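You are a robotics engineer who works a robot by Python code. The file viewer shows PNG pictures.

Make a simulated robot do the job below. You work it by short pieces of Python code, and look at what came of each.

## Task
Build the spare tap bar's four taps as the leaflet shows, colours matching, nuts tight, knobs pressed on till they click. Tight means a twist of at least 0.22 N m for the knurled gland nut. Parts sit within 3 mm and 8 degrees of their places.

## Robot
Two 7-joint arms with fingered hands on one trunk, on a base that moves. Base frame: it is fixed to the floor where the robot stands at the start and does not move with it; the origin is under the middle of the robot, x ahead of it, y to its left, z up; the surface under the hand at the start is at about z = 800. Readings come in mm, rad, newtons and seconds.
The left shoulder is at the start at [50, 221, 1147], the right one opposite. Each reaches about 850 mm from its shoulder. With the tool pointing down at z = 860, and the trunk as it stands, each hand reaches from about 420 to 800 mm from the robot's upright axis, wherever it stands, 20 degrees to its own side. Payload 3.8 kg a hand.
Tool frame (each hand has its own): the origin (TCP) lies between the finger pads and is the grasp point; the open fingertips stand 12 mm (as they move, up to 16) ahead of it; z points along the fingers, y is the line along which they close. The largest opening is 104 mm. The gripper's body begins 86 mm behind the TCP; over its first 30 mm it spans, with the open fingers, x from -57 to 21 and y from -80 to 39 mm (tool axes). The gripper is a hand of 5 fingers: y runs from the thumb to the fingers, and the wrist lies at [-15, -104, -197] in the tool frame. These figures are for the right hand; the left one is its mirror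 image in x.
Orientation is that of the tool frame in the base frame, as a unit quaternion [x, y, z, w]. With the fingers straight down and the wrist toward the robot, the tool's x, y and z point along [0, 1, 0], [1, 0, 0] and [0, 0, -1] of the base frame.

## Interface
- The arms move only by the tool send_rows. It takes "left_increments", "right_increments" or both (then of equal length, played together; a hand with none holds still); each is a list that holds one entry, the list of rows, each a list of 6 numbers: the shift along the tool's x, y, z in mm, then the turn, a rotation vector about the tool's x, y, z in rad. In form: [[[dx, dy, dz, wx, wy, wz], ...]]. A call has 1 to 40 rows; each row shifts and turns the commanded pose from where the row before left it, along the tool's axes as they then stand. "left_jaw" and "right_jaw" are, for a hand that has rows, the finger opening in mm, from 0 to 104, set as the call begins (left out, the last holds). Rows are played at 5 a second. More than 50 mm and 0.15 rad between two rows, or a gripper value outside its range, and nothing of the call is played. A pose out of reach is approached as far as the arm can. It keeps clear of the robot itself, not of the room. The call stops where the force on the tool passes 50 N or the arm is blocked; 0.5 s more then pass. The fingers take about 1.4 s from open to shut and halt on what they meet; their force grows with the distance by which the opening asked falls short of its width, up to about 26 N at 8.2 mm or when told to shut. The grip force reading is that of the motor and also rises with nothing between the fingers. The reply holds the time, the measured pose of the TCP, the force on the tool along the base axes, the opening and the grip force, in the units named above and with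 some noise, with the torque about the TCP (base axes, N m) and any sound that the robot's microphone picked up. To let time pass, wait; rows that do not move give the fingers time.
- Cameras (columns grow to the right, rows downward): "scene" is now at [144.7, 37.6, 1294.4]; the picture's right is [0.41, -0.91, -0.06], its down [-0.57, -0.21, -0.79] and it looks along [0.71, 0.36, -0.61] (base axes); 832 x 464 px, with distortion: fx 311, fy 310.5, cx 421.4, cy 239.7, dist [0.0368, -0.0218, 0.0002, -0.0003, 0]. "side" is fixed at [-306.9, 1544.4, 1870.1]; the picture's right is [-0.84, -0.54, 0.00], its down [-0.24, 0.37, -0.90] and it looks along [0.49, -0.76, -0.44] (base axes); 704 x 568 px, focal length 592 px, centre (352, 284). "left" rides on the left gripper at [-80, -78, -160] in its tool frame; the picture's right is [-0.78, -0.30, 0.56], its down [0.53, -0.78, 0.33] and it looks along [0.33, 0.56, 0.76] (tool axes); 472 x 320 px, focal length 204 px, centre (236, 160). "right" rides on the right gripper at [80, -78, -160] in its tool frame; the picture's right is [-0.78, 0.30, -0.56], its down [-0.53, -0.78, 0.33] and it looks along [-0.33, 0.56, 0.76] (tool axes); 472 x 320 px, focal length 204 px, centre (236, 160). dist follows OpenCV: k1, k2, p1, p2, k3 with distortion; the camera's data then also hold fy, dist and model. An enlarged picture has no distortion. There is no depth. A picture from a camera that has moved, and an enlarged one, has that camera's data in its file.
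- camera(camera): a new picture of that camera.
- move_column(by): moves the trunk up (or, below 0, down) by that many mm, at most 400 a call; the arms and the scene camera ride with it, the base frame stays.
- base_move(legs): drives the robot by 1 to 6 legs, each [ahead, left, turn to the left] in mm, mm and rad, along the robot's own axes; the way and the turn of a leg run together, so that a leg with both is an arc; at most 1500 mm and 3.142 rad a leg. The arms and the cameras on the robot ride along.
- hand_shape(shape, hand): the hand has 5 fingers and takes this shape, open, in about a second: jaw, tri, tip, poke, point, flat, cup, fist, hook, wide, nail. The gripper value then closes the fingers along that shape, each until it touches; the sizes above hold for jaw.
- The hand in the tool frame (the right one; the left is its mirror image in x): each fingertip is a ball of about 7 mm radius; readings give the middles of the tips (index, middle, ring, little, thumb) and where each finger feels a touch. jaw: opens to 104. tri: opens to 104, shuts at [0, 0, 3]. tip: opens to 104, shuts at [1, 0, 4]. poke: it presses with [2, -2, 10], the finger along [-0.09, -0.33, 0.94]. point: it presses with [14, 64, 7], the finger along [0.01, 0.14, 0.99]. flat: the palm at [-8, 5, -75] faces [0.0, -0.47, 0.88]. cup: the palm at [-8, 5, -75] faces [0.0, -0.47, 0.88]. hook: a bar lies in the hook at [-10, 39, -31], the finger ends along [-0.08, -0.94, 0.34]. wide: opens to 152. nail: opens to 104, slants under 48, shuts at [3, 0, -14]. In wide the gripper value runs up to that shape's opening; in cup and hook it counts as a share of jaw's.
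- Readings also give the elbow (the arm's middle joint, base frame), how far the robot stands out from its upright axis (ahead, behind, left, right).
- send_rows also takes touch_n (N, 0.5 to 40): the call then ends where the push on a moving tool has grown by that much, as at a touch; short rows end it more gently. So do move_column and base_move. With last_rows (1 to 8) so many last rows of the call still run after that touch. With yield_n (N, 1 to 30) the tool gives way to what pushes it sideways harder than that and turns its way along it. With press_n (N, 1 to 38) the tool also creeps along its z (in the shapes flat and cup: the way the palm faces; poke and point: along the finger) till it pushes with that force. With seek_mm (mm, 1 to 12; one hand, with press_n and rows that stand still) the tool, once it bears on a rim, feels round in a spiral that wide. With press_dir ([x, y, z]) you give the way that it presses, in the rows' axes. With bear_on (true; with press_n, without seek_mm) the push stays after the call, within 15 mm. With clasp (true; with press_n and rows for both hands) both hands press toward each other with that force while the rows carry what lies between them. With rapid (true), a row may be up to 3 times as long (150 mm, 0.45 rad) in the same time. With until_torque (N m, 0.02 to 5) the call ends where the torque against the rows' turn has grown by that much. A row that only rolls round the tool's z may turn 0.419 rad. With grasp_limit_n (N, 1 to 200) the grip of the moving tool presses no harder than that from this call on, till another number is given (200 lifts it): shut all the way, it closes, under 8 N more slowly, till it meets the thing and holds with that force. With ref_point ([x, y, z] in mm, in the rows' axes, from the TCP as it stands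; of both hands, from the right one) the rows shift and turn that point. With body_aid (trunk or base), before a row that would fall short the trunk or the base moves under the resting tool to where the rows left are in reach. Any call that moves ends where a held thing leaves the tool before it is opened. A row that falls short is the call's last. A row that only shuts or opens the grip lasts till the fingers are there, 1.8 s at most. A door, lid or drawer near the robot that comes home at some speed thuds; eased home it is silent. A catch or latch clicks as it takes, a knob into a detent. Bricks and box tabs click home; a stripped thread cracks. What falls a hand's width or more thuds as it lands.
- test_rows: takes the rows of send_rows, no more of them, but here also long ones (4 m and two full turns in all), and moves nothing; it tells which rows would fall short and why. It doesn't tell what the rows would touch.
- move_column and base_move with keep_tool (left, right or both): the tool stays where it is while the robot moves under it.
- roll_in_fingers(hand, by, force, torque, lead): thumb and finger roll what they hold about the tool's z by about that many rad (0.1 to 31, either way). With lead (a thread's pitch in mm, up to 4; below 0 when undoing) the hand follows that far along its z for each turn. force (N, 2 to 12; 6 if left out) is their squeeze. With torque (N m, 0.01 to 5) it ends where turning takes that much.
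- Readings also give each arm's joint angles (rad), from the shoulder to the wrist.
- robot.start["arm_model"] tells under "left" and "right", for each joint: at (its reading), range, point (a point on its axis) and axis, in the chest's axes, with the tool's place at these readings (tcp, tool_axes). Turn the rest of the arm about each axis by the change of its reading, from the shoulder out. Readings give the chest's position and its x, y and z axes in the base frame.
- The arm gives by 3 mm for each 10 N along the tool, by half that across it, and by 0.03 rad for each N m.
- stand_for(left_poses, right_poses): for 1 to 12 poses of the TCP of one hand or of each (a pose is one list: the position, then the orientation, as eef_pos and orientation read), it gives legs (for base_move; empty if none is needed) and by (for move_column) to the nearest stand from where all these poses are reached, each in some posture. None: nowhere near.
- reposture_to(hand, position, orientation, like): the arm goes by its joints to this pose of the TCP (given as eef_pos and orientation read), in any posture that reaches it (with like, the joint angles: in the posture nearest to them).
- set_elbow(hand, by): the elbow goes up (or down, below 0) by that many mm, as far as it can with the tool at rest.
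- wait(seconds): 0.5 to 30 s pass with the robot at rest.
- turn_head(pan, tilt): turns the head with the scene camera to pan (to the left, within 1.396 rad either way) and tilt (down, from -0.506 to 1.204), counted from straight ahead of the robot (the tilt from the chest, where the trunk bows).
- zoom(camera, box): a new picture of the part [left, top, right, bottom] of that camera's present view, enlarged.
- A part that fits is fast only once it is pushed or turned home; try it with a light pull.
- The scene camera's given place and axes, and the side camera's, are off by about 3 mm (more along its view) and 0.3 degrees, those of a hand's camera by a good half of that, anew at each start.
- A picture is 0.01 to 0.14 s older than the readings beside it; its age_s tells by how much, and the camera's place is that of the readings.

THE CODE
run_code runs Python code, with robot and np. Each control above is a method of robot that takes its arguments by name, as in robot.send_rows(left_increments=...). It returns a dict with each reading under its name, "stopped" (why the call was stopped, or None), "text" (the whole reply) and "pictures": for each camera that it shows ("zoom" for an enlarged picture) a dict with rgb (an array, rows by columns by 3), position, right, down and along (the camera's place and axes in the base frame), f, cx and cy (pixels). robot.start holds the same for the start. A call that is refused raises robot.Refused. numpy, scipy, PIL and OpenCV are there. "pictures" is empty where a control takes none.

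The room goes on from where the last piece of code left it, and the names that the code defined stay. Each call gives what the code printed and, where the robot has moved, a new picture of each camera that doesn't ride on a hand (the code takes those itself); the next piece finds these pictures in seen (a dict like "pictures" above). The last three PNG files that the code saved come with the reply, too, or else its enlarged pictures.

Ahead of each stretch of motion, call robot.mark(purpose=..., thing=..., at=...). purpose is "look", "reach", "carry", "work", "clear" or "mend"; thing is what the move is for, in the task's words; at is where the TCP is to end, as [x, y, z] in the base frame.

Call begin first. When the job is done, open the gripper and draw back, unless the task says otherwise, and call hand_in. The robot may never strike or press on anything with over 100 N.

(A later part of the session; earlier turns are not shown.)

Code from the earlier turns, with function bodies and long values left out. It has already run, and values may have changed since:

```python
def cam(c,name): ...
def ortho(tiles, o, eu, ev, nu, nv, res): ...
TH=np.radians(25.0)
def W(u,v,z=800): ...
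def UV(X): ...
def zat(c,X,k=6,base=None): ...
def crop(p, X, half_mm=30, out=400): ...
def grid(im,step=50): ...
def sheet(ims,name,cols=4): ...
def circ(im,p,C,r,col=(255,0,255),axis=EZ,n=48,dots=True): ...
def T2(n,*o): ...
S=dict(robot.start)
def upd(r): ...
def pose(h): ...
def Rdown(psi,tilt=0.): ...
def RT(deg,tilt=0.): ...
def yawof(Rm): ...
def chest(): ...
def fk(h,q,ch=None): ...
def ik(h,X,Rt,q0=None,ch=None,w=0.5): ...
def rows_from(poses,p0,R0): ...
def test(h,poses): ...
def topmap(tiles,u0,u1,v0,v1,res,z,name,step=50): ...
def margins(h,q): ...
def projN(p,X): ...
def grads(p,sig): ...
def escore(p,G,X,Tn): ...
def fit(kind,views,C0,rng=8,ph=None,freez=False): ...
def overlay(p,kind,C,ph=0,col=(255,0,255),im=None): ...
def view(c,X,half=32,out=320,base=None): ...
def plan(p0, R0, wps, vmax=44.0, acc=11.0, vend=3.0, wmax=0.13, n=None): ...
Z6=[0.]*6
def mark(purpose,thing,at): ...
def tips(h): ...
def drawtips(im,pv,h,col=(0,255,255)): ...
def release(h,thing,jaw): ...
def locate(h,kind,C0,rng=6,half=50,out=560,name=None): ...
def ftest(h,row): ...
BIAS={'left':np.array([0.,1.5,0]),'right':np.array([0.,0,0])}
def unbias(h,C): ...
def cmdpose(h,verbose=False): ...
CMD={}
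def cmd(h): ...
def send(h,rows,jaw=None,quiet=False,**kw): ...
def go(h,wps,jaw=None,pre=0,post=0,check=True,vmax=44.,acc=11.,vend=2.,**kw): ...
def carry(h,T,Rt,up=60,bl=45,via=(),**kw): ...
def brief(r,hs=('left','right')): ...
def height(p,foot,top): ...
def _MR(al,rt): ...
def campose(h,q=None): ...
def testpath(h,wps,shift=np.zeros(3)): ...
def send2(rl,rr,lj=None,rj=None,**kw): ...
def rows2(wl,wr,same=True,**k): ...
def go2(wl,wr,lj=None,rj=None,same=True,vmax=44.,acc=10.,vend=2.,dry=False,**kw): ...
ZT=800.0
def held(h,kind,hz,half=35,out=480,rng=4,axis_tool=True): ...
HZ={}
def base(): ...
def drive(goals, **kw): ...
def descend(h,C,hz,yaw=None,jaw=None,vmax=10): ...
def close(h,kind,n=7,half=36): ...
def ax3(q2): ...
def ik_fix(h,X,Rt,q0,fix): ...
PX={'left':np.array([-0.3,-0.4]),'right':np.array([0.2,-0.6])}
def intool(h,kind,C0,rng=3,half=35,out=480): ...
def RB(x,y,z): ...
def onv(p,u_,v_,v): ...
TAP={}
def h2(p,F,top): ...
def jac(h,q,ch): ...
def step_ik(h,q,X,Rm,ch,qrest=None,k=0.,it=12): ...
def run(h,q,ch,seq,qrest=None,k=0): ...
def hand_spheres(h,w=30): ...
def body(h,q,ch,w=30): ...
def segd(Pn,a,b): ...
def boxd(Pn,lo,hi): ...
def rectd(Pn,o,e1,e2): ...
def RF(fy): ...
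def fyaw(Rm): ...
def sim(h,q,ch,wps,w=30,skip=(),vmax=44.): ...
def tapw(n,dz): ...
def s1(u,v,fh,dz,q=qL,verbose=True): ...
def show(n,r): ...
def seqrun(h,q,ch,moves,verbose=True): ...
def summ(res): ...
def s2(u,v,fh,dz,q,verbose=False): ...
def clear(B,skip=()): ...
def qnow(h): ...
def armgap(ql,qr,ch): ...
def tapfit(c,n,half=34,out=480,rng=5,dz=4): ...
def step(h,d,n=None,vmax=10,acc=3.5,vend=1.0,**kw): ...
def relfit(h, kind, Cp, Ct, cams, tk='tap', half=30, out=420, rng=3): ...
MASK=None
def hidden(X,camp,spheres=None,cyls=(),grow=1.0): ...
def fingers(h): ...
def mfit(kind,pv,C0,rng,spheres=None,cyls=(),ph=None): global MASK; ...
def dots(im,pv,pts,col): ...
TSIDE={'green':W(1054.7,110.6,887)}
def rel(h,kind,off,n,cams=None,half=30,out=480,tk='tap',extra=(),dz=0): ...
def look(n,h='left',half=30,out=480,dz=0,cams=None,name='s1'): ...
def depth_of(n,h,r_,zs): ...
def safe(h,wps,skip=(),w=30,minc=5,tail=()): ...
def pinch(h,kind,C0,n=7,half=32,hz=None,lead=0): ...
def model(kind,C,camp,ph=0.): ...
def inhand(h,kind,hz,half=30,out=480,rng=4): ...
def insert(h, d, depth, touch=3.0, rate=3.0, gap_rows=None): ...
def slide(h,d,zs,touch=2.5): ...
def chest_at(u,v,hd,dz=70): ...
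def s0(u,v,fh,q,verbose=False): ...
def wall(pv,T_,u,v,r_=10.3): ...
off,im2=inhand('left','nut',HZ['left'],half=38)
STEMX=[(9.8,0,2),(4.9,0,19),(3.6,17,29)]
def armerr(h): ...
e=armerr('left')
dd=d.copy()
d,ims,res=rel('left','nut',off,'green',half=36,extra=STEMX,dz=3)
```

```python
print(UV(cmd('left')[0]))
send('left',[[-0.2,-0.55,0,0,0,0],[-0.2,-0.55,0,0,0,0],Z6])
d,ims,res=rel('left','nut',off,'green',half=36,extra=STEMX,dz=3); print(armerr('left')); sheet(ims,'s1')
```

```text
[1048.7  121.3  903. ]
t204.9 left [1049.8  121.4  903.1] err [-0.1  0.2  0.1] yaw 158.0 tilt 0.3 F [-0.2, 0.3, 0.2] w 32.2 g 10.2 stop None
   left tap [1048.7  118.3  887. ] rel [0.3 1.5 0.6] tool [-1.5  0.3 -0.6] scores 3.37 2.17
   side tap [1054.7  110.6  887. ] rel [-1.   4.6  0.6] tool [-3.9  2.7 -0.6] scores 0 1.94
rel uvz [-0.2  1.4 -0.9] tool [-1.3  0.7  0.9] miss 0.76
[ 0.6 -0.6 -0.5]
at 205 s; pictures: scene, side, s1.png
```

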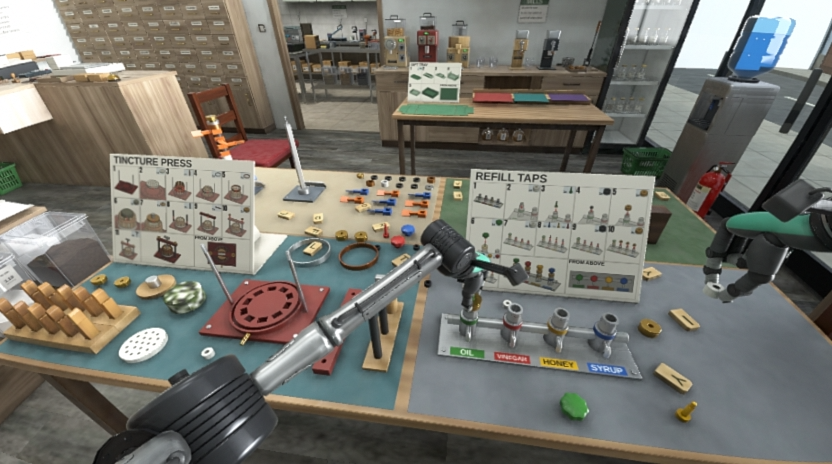

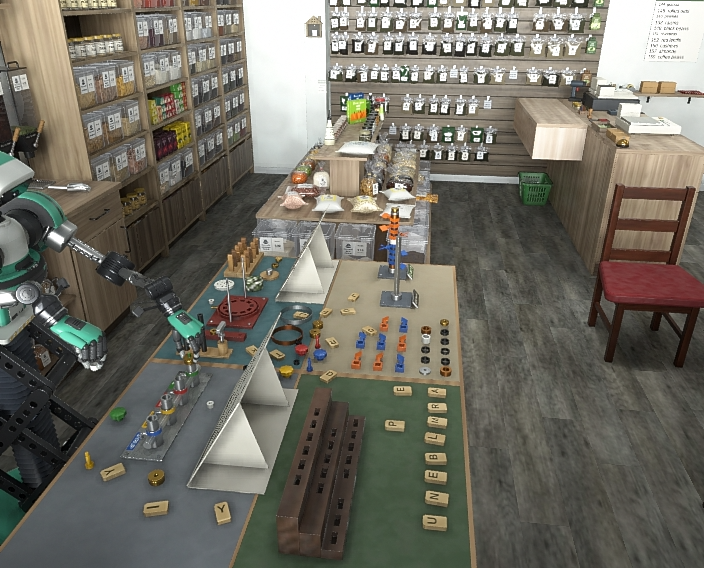

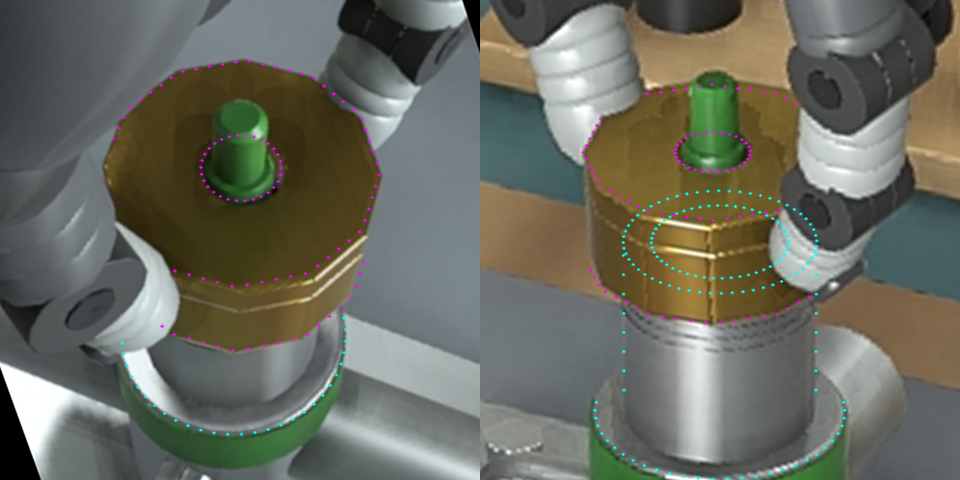

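```python
mark('work','gland nut',pose('left')[0])
send('left',[Z6],jaw=46)
def nutstate(h,n,z0,half=34,out=480,cams=None):
    # the nut's place on the tap from the hand and side cameras
    pc,Rm=campose(h); off=Rm.inv().apply(TAP[n]+[0,0,z0]-pc)
    d,ims,res=rel(h,'nut',off,n,half=half,out=out,extra=STEMX,dz=6,cams=cams); return d,ims,res
d,ims,res=nutstate('left','green',-2); sheet(ims,'s1')
```

```text
t206.5 left [1051.2  120.7  904.1] err [ 1.3 -0.5  1.1] yaw 158.0 tilt 0.3 F [0.3, 0.0, 0.3] w 44.6 g 0.0 stop None
   left tap [1048.1  120.1  887. ] rel [ 1.7  0.  -2. ] tool [-0.6 -1.5  2. ] scores 3.39 2.42
   side tap [1054.7  110.6  887. ] rel [-2.1  4.7 -2. ] tool [-3.6  3.6  2. ] scores 0 2.25
rel uvz [ 0.  -0.6 -5.2] tool [ 0.5 -0.3  5.2] miss 0.49
at 206 s; pictures: scene, side, s1.png
```

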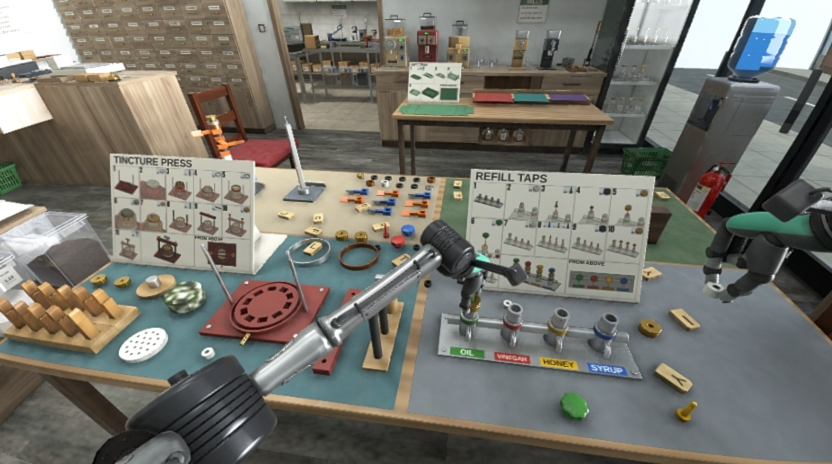

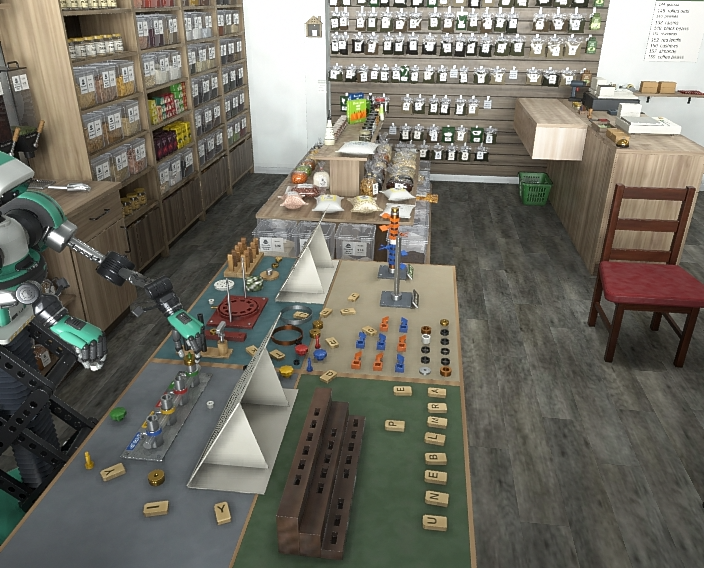

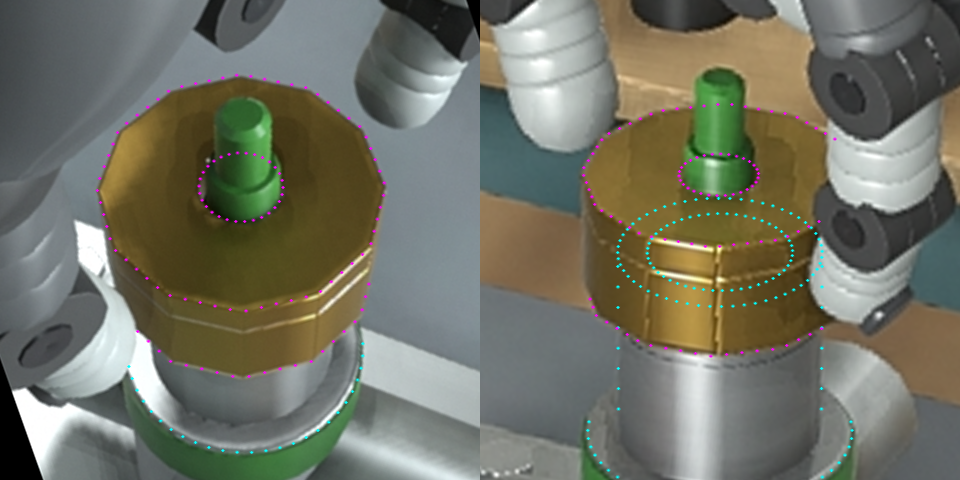

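```python
pc,Rm=campose('left'); t=Rm.inv().apply(res['left'][1]+[0,0,-5.2]-pc); print('nut in tool',t)
dd=np.r_[t[:2]-BIAS['left'][:2]-PX['left'],t[2]-14.5]; print(dd)
step('left',dd,vmax=3,acc=2,vend=1.5)
d,ims0,res=nutstate('left','green',-5.2); pc,Rm=campose('left'); print('nut in tool',Rm.inv().apply(res['left'][2]-pc))
def roll(h,by,**kw):
    t0=S['time_s']; r=upd(robot.roll_in_fingers(hand=h,by=float(by),**kw)); CMD[h]=None; brief(r,[h]); print('   took',round(S['time_s']-t0,1),[ (k,v) for k,v in r.items() if 'roll' in k]); return r
r=roll('left',6.3,lead=2.0,torque=0.26,force=8)
print([l for l in r['text'].split('\n') if l.startswith('left')])
d,ims,res=nutstate('left','green',-7); sheet(ims0+ims,'s1',2)
```

```text
nut in tool [ 1.1  1.9 21.9]
[1.2 0.2 7.4]
t207.4 left [1049.9  120.5  896.5] err [0.7 0.3 0.9] yaw 158.0 tilt 0.3 F [-0.8, -0.1, 0.5] w 44.6 g 0.1 stop None
   left tap [1048.2  120.5  887. ] rel [-0.1 -0.7 -5.2] tool [ 0.7 -0.2  5.2] scores 3.35 2.22
   side tap [1054.7  110.6  887. ] rel [ 0.1  0.1 -5.2] tool [-0.1 -0.1  5.2] scores 0 2.28
rel uvz [ 0.1 -0.5 -5.2] tool [ 0.4 -0.3  5.2] miss 0.38
nut in tool [ 1.7  1.2 15. ]
t234.4 left [1048.4  119.5  895.4] err  yaw 158.0 tilt 0.3 F [-0.9, -0.3, 0.7] w 37.9 g 0.1 stop None
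    fingers rolled: 6.301 | strokes: 12
   took 27.0 [('fingers rolled', 6.301)]
['left_eef_pos: [899.7, 551.4, 895.4]', 'left_orientation: [0.725, -0.688, 0.001, 0.002]', 'left_force: [-0.9, -0.3, 0.7]', 'left_mean force: [-0.93, -0.04, 0.01]', 'left_ft_torque: [-0.01, 0.0, 0.03]', 'left_grip_width: 37.9', 'left_grasp_force: 0.1', 'left_shape: tip', 'left_fingertips: [[-0.1, 27.6, 4.8], [8.1, -3.6, -51.4], [25.1, -5.9, -59.0], [36.0, -6.8, -66.2], [-0.8, -28.0, 2.7]]', 'left_joint angles: [0.96, 0.024, -0.958, 1.23, 0.478, -1.166, 0.393]', 'left_elbow: [1322.0, 461.8, 1049.5]']
   left tap [1048.8  119.8  887. ] rel [ 0.5 -0.5 -7. ] tool [ 0.2 -0.7  7. ] scores 3.26 2.38
   side tap [1054.7  110.6  887. ] rel [-0.4  1.4 -7. ] tool [-1.1  0.8  7. ] scores 0 2.22
rel uvz [ 0.2 -0.5 -7.9] tool [ 0.4 -0.4  7.9] miss 0.41
at 234 s; pictures: scene, side, s1.png
```

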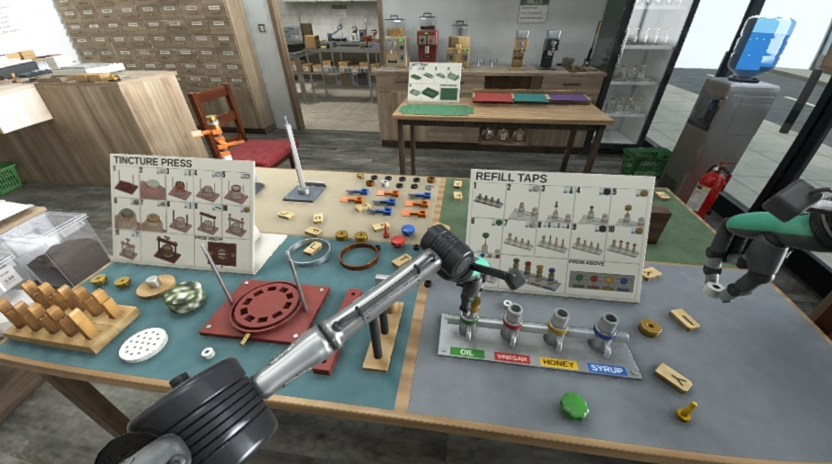

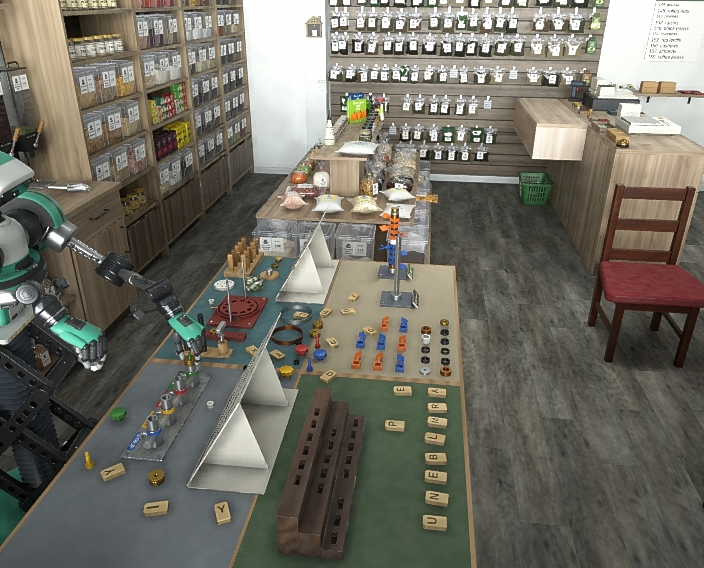

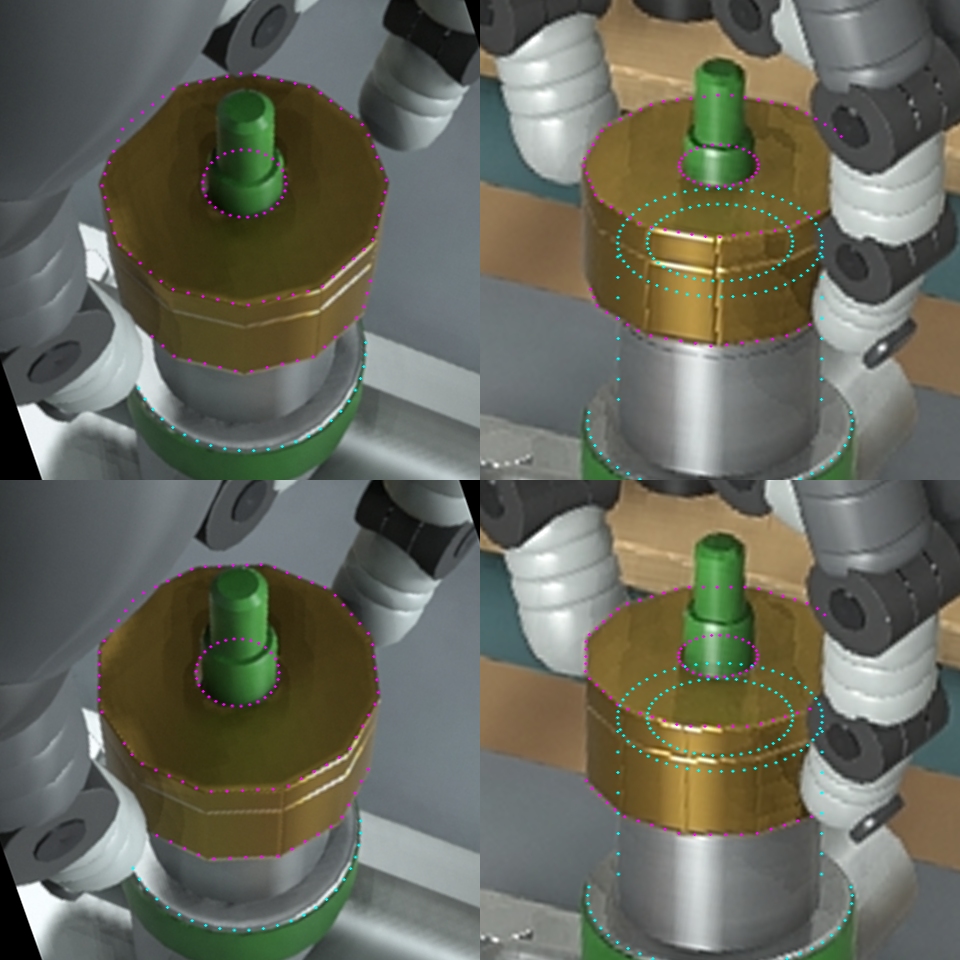

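```python
r=roll('left',15,lead=2.8,torque=0.30,force=10)
print([l for l in r['text'].split('\n') if 'torque' in l or 'sound' in l])
d,ims,res=nutstate('left','green',-11); sheet(ims,'s1',2)
```

```text
t312.6 left [1036.2   92.6  876. ] err  yaw 178.9 tilt 0.7 F [-0.1, -0.4, 1.3] w 46.0 g 0.1 stop the twist at the wrist rose to the torque asked for
    fingers rolled: 12.915 | strokes: 21 | stopped: the twist at the wrist rose to the torque asked for
   took 78.2 [('fingers rolled', 12.915)]
['left_ft_torque: [0.02, -0.03, 0.03]', 'right_ft_torque: [-0.01, -0.02, 0.0]', 'stopped: the twist at the wrist rose to the torque asked for']
   left tap [1047.9  118.8  887. ] rel [  0.1  -0.6 -11. ] tool [ 0.6 -0.2 11. ] scores 3.18 2.36
   side tap [1054.7  110.6  887. ] rel [ -0.3   0.4 -11. ] tool [-0.4  0.2 11. ] scores 0 2.26
rel uvz [ -0.   -0.6 -11.5] tool [ 0.6 -0.1 11.5] miss 0.25
at 313 s; pictures: scene, side, s1.png
```

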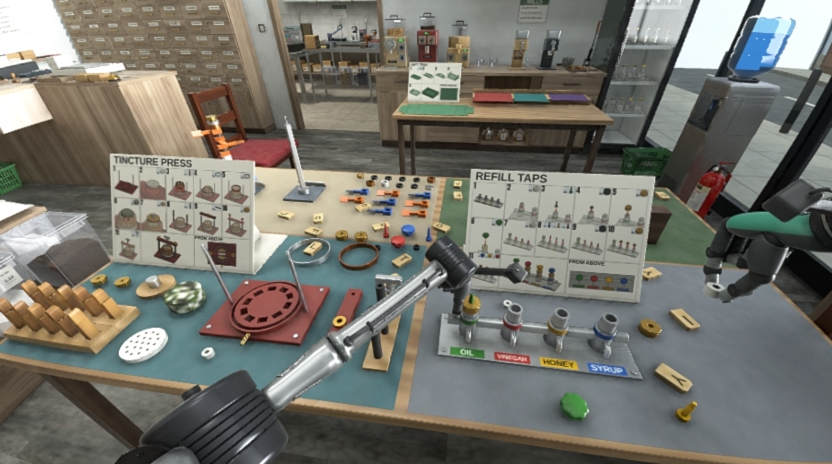

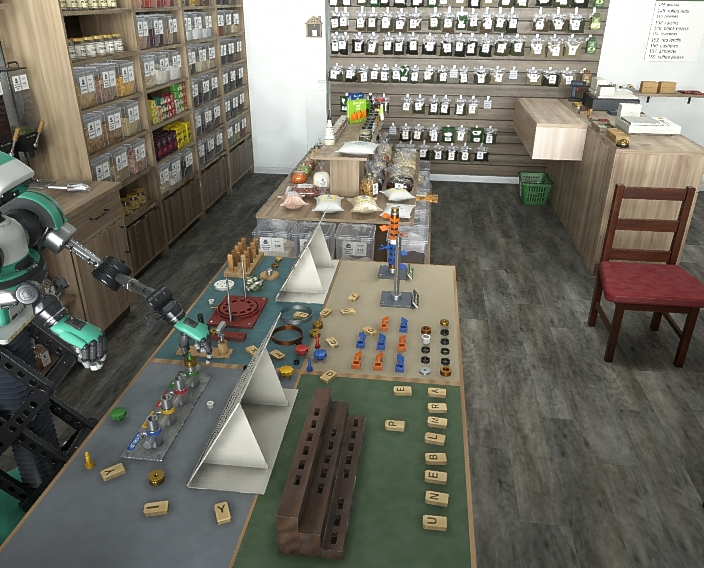

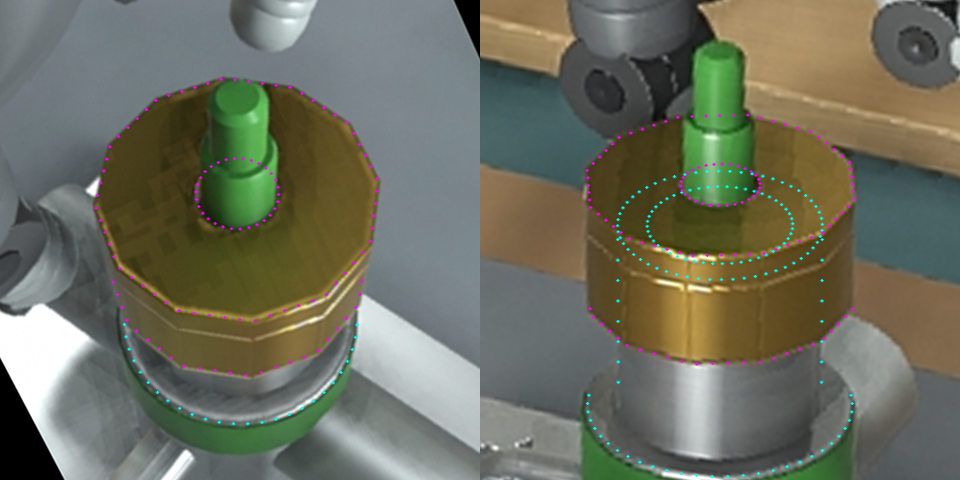

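```python
print([l for l in S['text'].split('\n') if l.startswith('left')])
print(UV(cmd('left')[0]),fyaw(cmd('left')[1]),clear(body('left',qnow('left'),chest(),46)))
ims=[view('side',W(1045,80,870),90,520)['rgb'],view('scene',W(1045,80,870),90,520)['rgb'],view('left',W(1040,100,865),60,520)['rgb']]
sheet(ims,'s1')
```

```text
['left_eef_pos: [900.0, 521.9, 876.0]', 'left_orientation: [0.838, -0.545, -0.005, 0.004]', 'left_force: [-0.1, -0.4, 1.3]', 'left_mean force: [-0.05, 0.07, -0.29]', 'left_ft_torque: [0.02, -0.03, 0.03]', 'left_grip_width: 46.0', 'left_grasp_force: 0.1', 'left_shape: tip', 'left_fingertips: [[-0.1, 30.1, 3.9], [8.2, -2.9, -46.9], [25.0, -7.2, -56.8], [36.8, -7.9, -60.8], [1.1, -31.1, 2.5]]', 'left_joint angles: [0.915, -0.016, -0.932, 1.185, 0.218, -1.241, 0.742]', 'left_elbow: [1324.4, 475.4, 1040.3]']
[1035.5   92.7  875.2] -1.0518360308125239 (-2, 'green', 5)
at 313 s; pictures: scene, side, s1.png
```

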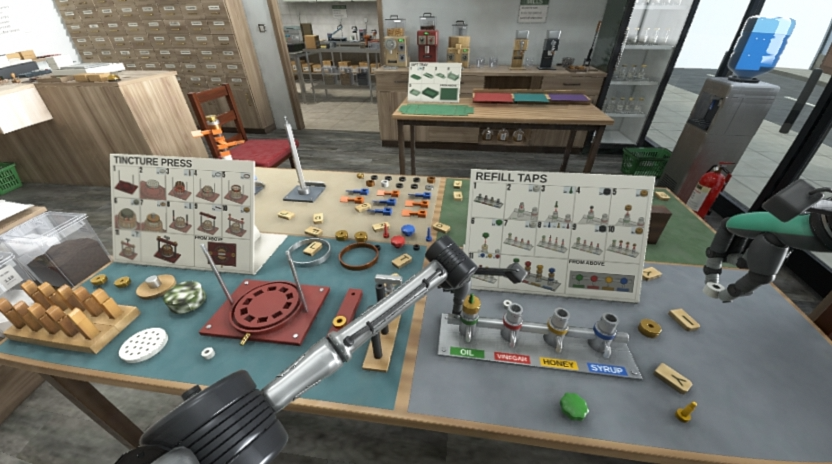

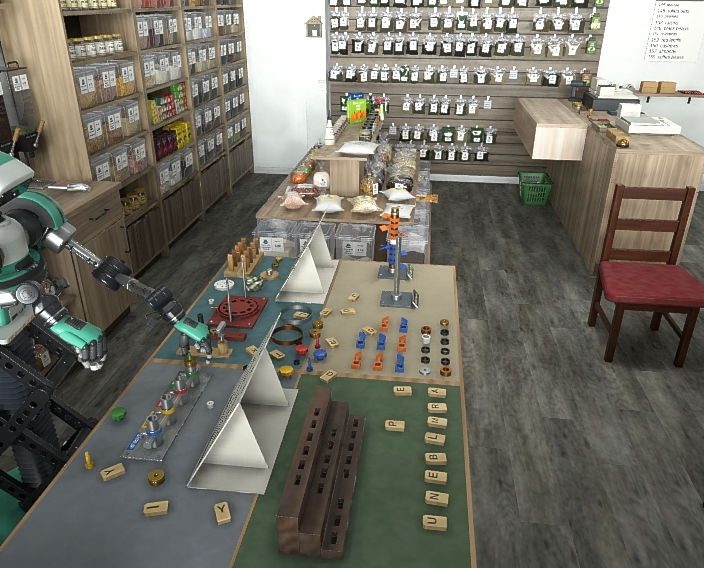

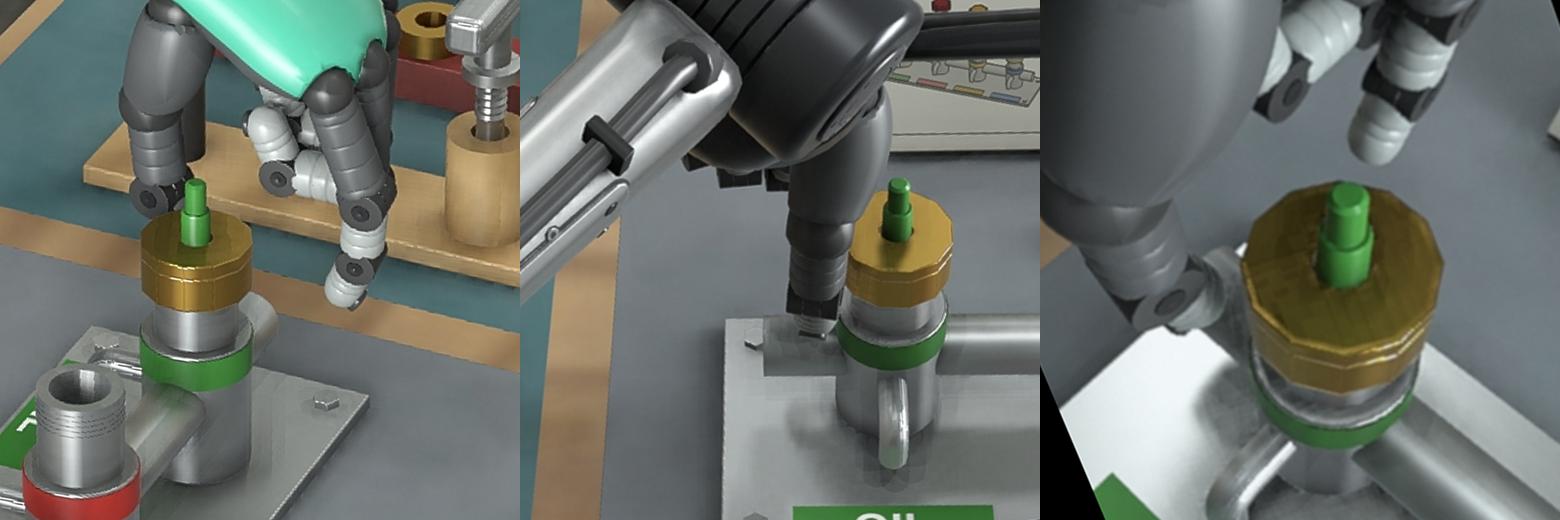

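```python
def axis(h,n,Rt):
    # where the TCP must be to stand on the tap's axis
    return TAPT[n]
TAPT={n:TAP[n]-RF(-22).apply(BIAS['left']) for n in ['green']}
TAP['green']=W(1048.7,119.6,887); TAPT['green']=TAP['green']-RF(-22).apply(BIAS['left']); print(UV(TAPT['green']))
p=cmd('left')[0]; A=TAPT['green']
mark('mend','gland nut',A+[0,0,4])
go('left',[(p+W(3,-2,50),None,18),(A+[0,0,58],RF(0))],vmax=20,acc=7)
r=upd(robot.hand_shape(shape='tri',hand='left')); CMD['left']=None; print(S['left_fingertips'],S['left_grip_width'])
go('left',[(A+[0,0,3.5],None)],jaw=52,vmax=14,acc=4,vend=1.5)
print(S['left_fingertips'])
d,ims,res=nutstate('left','green',-11.5,half=45); pc,Rm=campose('left'); print('nut in tool',Rm.inv().apply(res['left'][2]-pc)); sheet(ims,'s1')
```

```text
[1050.6  118.9  887. ]
t314.5 left [1049.2  118.6  945.7] err [-1.4 -0.4  0.7] yaw -179.9 tilt 0.4 F [-0.7, 0.5, 0.6] w 46.0 g 0.1 stop None
[[-7.6, 57.9, 3.2], [7.7, 53.4, 3.1], [25.0, -7.2, -56.8], [36.8, -7.9, -60.8], [0.3, -59.3, 1.6]] 96.1
t317.6 left [1051.6  119.7  891. ] err [1.  0.7 0.5] yaw -179.9 tilt 0.3 F [-0.2, -0.4, -0.6] w 50.9 g 0.1 stop None
[[-7.6, 33.9, 4.0], [9.3, 33.1, 4.2], [24.6, -7.0, -54.5], [36.8, -7.9, -60.8], [0.0, -32.6, 2.9]]
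   left tap [1049.4  119.7  887. ] rel [ -0.3  -1.  -11.5] tool [ 0.9  0.2 11.5] scores 3.14 2.38
   side tap [1054.7  110.6  887. ] rel [ -0.   -0.3 -11.5] tool [ 0.2 -0.  11.5] scores 0 2.31
rel uvz [ -0.1  -0.7 -11.5] tool [ 0.7  0.  11.5] miss 0.36
nut in tool [ 0.3  3.  16.1]
at 318 s; pictures: scene, side, s1.png
```

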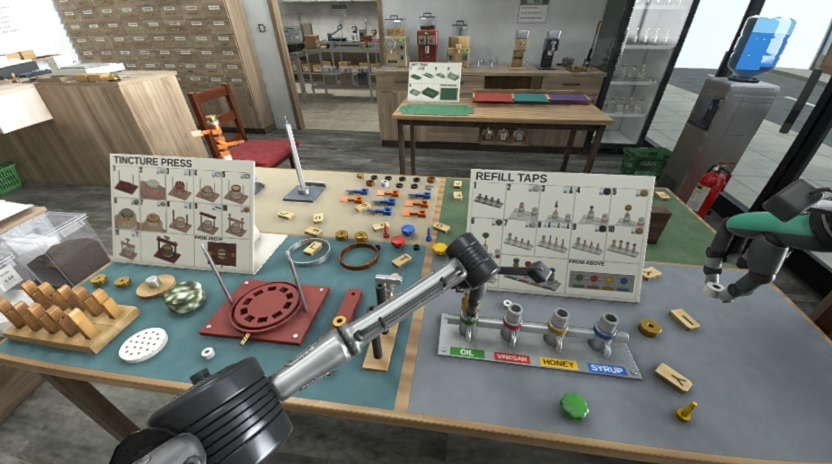

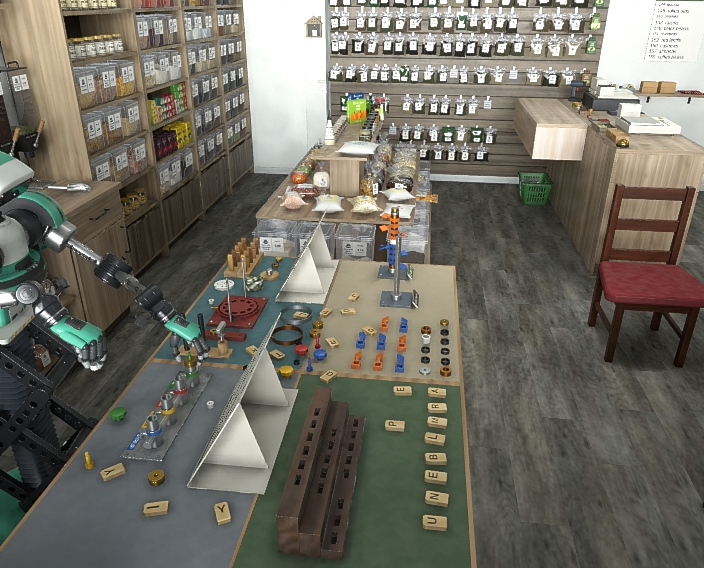

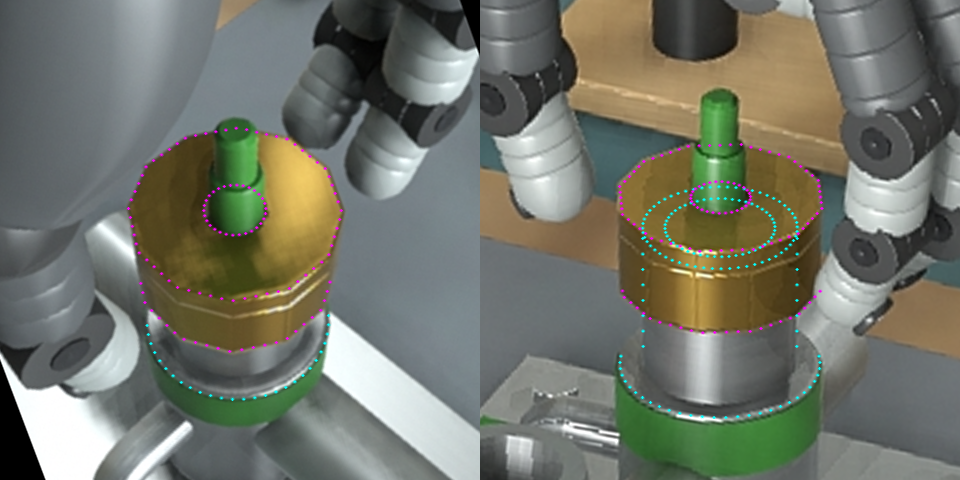

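```python
def nutphase(h,n,z0):
    pv=view(h,TAP[n]+[0,0,z0+12],30,480); C,ph,s_,pts=mfit('nut',pv,TAP[n]+[0,0,z0],2.5,fingers(h))
    pv2=view('side',TSIDE[n]+[0,0,z0+12],30,480); C2,ph2,s2,pts2=mfit('nut',pv2,TSIDE[n]+[0,0,z0],2.5,fingers(h)+np.r_[TSIDE[n]-TAP[n],0])
    print('   nut phase',round(np.degrees(ph-TH)%30,1),round(np.degrees(ph2-TH)%30,1),'hand yaw',round(fyaw(pose(h)[1]),1)); return [dots(pv['rgb'].copy(),pv,pts,(255,0,255)),dots(pv2['rgb'].copy(),pv2,pts2,(255,0,255))]
def ft(h): print('   F',S[h+'_force'],'T',S[h+'_ft_torque'],'grip',S[h+'_grasp_force'],'touch',[t for t in (S.get(h+'_touch') or []) if t],[l for l in S['text'].split('\n') if 'sound' in l or 'mean' in l])
mark('work','gland nut',pose('left')[0])
ims0=nutphase('left','green',-11.5)
send('left',[[0,0,1.0,0,0,0]]+[Z6]*6,jaw=0,grasp_limit_n=18); ft('left')
r=send('left',[[0,0,0,0,0,0.03]]*20,until_torque=0.30); ft('left')
ims1=nutphase('left','green',-11.5); sheet(ims0+ims1,'s1',2)
```

```text
nut phase 28.3 29.0 hand yaw 0.1
t320.2 left [1051.1  119.5  888.8] err [ 0.5  0.5 -0.7] yaw -179.9 tilt 0.3 F [-2.3, -0.2, -0.1] w 31.1 g 18.1 stop None
   F [-2.3, -0.2, -0.1] T [-0.01, 0.01, 0.01] grip 18.1 touch [[-7.1, 19.4, 3.6], [6.7, 17.8, 4.1], [-0.3, -18.0, 2.8]] ['left_mean force: [-2.05, -0.82, -0.07]', 'right_mean force: [-0.16, -0.16, 0.12]']
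t322.8 left [1049.6  118.1  888.7] err  yaw 170.4 tilt 0.1 F [-1.8, -1.8, 0.5] w 31.6 g 18.3 stop stopped in row 7 (left hand): the torque grew by the amount asked; the commanded pose is now the measured one
    stopped in row 7 (left hand): the torque grew by the amount asked; the commanded pose is now the measured one
   F [-1.8, -1.8, 0.5] T [-0.03, 0.01, 0.32] grip 18.3 touch [[-6.9, 18.9, 4.6], [6.8, 18.3, 3.9], [-0.9, -18.7, 1.9]] []
   nut phase 26.2 25.7 hand yaw -9.6
at 323 s; pictures: scene, side, s1.png
```

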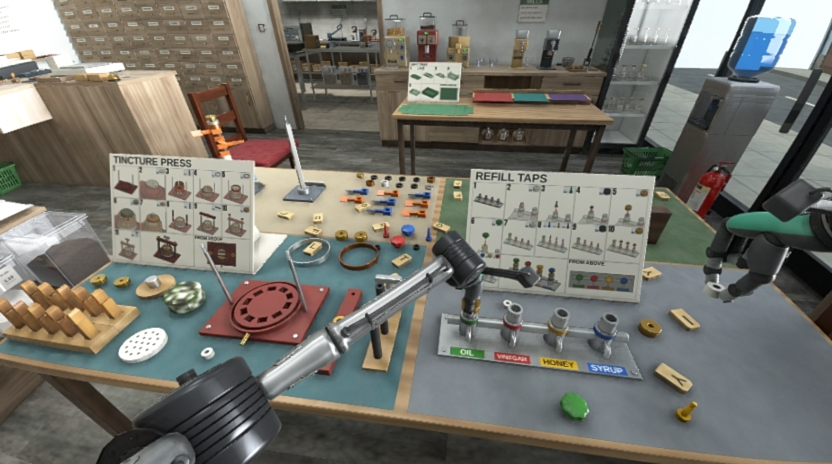

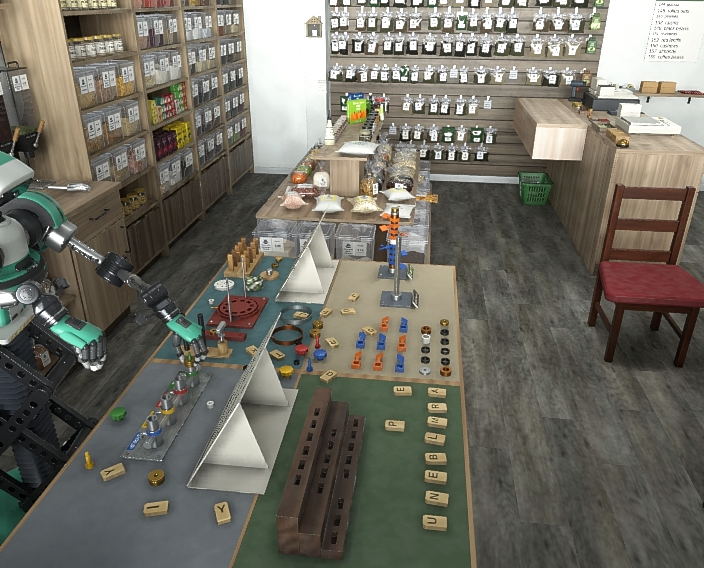

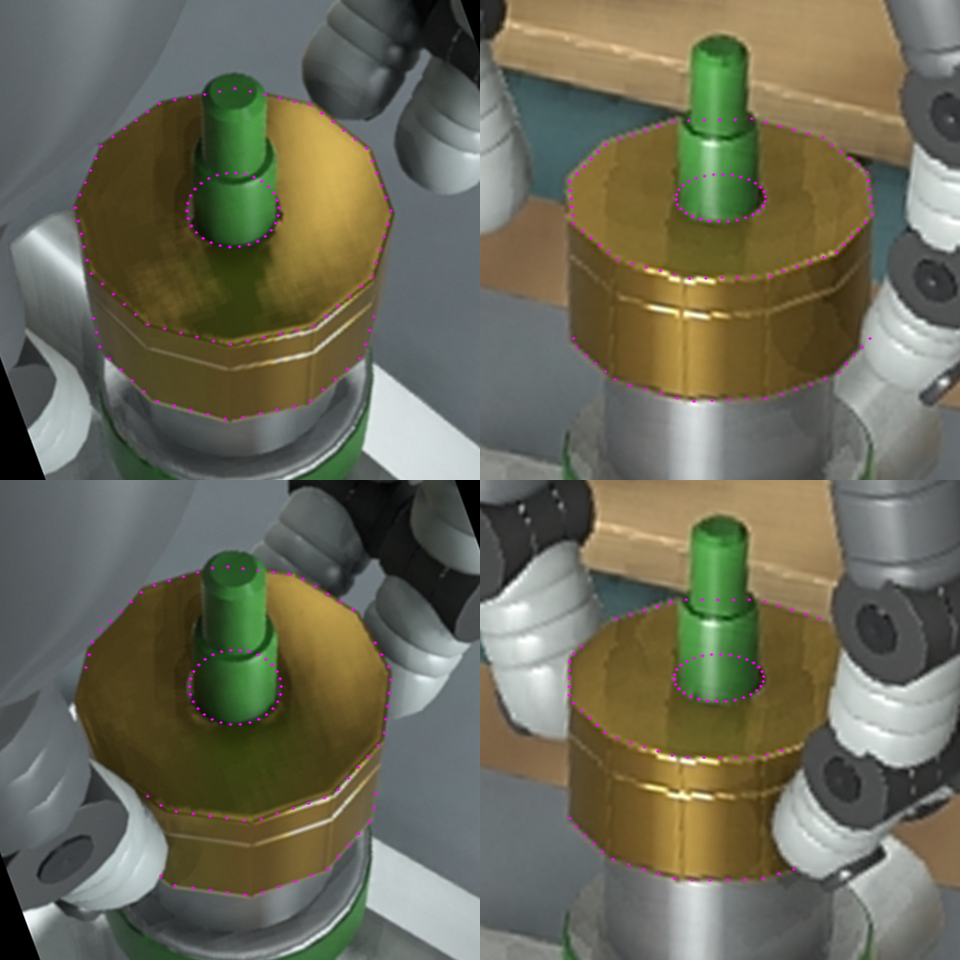

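```python
release('left','gland nut',56)
Cg=W(1197.5,303,ZT); p=cmd('left')[0]
wps=[(p+[0,0,72],None,35),(Cg+[0,0,125],RF(-41.5),60),(Cg+[0,0,48],None)]
q=safe('left',wps,('green',),w=56,tail=[(Cg+[0,0,23],None)]); print('arm gap',armgap(q,qnow('right'),chest()))
mark('reach','green knob',Cg+[0,0,23])
go('left',wps,acc=8)
Ck,ph,im=locate('left','knob',Cg,name='gk',out=480)
descend('left',Ck,23.5,vmax=10)
t,C1,im1,s_=intool('left','knob',Ck,half=44); print(t,S['left_fingertips'])
sheet([im,im1],'s1')
```

```text
sim err 0.0 mg 0.2 j 2 q2 0.02 (46, 'pipe', 5) [1421.0, -68.0, 1022.0]
arm gap 154.4267850610201
t328.5 left [1197.8  302.8  848.2] err [ 0.3 -0.2  0.2] yaw 138.6 tilt 0.2 F [-0.4, 0.0, 0.3] w 56.3 g 0.1 stop None
seen knob [1196.9  303.1  800. ] phase -19.3 score 1.93 vs guess [-0.6  0.1]
t329.8 left [1198.6  301.6  823.1] err [ 0.1 -0.3 -0.4] yaw 138.6 tilt 0.4 F [-0.4, -0.5, -0.1] w 56.3 g 0.0 stop None
[-0.2  3.4 23.1] [[-8.8, 34.9, 3.6], [9.1, 35.2, 5.0], [25.0, -7.3, -55.1], [36.0, -7.8, -62.1], [0.3, -36.2, 2.8]]
at 330 s; pictures: scene, side, s1.png
```

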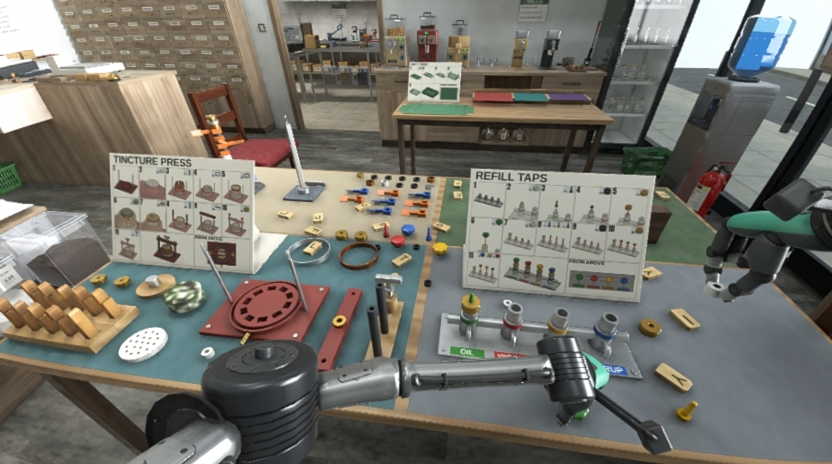

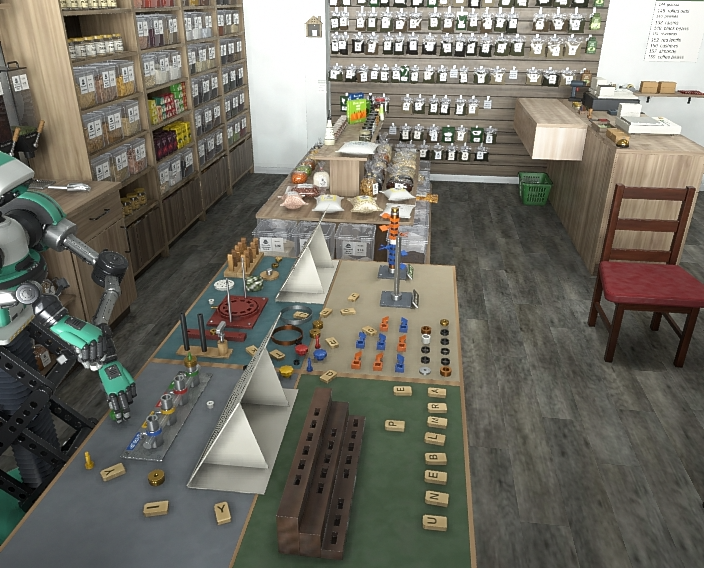

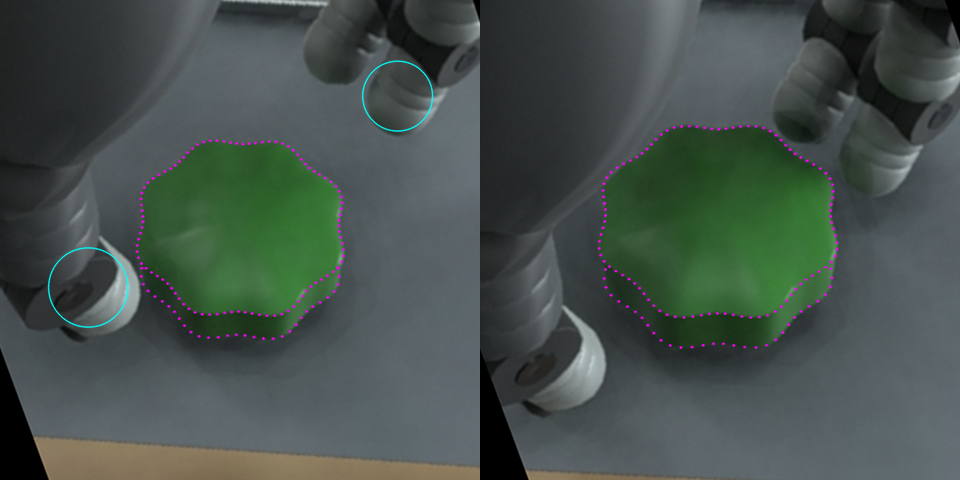

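```python
_m3=model
def model(kind,C,camp,ph=0.):
    if kind=='knob' and np.linalg.norm((camp-C)[:2])>0.9*(camp[2]-C[2]):
        global MASK
        mk=MASK; MASK=None
        try: X,Tn=_m3(kind,C,camp,ph)
        finally: MASK=mk
        a0=np.arctan2(camp[1]-C[1],camp[0]-C[0]); t=np.linspace(a0-1.35,a0+1.35,24)
        X=np.vstack([X,C+np.c_[11*np.cos(t),11*np.sin(t),0*t]]); Tn=np.vstack([Tn,np.c_[-np.sin(t),np.cos(t),0*t]])
        return (X[MASK],Tn[MASK]) if MASK is not None and len(MASK)==len(X) else (X,Tn)
    return _m3(kind,C,camp,ph)
def fingers(h):
    p,Rm=campose(h); ft_=np.array(S[h+'_fingertips']); s=[]; tri_=S[h+'_shape']=='tri'
    for i,sg in((0,1),(4,-1))+(((1,1),) if tri_ else ()):
        t=ft_[i]+BIAS[h]
        for dy,dz,r_ in((0,0,7.2),(2.5,-7,8),(5,-14,9),(7.5,-21,10.5),(11,-31,11),(15,-42,12),(19,-54,14)): s.append(np.r_[p+Rm.apply(t+[0,sg*dy,dz]),r_])
    sx=1 if h=='left' else -1
    for x in(() if tri_ else ((10*sx,8,-38,11),(11*sx,35,-38,12)))+((26*sx,5,-42,11),(28*sx,33,-42,12),(0,-38,-68,17),(-3*sx,-44,-95,24)): s.append(np.r_[p+Rm.apply(x[:3]),x[3]])
    return np.array(s)
def go_tail(h,wps,tail=(3.5,3,2.5,2,1.5,1),acc=7,vmax=42,**kw):
    # flowing path whose last millimetres run slowly straight down
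    L=sum(tail); w=list(wps); w[-1]=(np.array(w[-1][0])+[0,0,L],)+tuple(w[-1][1:])
    p0,R0=cmd(h); ps=plan(p0,R0,w,vmax,acc,vend=4.5); X,Rm=ps[-1]
    for z in tail: X=X-[0,0,z]; ps.append((X,Rm))
    rows=rows_from(ps,p0,R0); t=robot.test_rows(**{h+'_increments':[rows]})['text']
    if not t.startswith('every row'): raise RuntimeError(t)
    return send(h,rows,**kw)
off,im0,im1=pinch('left','knob',C1,12,40,hz=23.0)
off,im=inhand('left','knob',HZ['left'],half=40)
pv=view('left',campose('left')[0]-[0,0,5],40,480); _,phk,_,_=mfit('knob',pv,campose('left')[0]+campose('left')[1].apply(off),1,fingers('left'))
dph=(np.degrees(phk-TH)-yawof(pose('left')[1]))%45; print('lobe minus hand yaw',dph)
fy=(0.5-dph+22+22.5)%45-22.5-22; print('fy',fy)
Rt=RF(fy); T=TAP['green']-Rt.apply(off)+[0,0,33]; p=cmd('left')[0]
wps=[(p+[0,0,165],None,90),(T+[0,0,45],Rt,25),(T,None)]
safe('left',wps,('green',),w=42); mark('carry','green knob',T-[0,0,14])
go_tail('left',wps)
off,im2=inhand('left','knob',HZ['left'],half=40)
NUTX=[(19.6,-11.5,6.5),(4.9,0,19),(3.6,17,29)]
d,ims,res=rel('left','knob',off,'green',half=52,extra=NUTX,dz=3); print(armerr('left')); sheet([im2]+ims,'s1')
```

```text
before [-0.2  3.3 23.1] score 2.01 corr [-0.1  1.6] 0.1
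t331.5 left [1197.9  302.7  822.3] err [ 0.5 -0.3 -1.1] yaw 138.6 tilt 0.2 F [-0.6, 0.2, 0.0] w 34.6 g 12.0 stop None
held knob uvz [1197.7  303.   799.7] tool [ 0.4  0.9 22. ] score 1.86 touch [[-8.0, 17.2, 3.5], [7.3, 18.7, 3.9], [-1.6, -22.3, 2.3]]
tips [-9.3, 21.9, 4.1] [-0.3, -26.7, 3.6]
in hand knob [ 0.4  0.8 22. ] 1.92
lobe minus hand yaw 22.29314867695672
fy -21.79314867695672
   sim err 0.0 mg 0.24 j 2 q2 0.16 (66, 'yellow', 12) [1357.0, -181.0, 1128.0]
t336.2 left [1048.5  118.8  941.3] err [-1.  -0.9 -0.7] yaw 158.1 tilt 0.3 F [0.1, 0.3, -0.5] w 33.9 g 12.0 stop None
in hand knob [ 0.1  0.5 22. ] 1.96
   left tap [1049.4  119.5  887. ] rel [-0.1 -1.3 31.7] tool [  1.3  -0.3 -31.7] scores 3.51 1.95
   side tap [1054.7  110.6  887. ] rel [-0.5 -0.2 31.7] tool [  0.4   0.4 -31.7] scores 0 2.04
rel uvz [-0.2 -1.3 31.3] tool [  1.3  -0.2 -31.3] miss 0.27
[ 1.2 -0.1  1. ]
at 336 s; pictures: scene, side, s1.png
```

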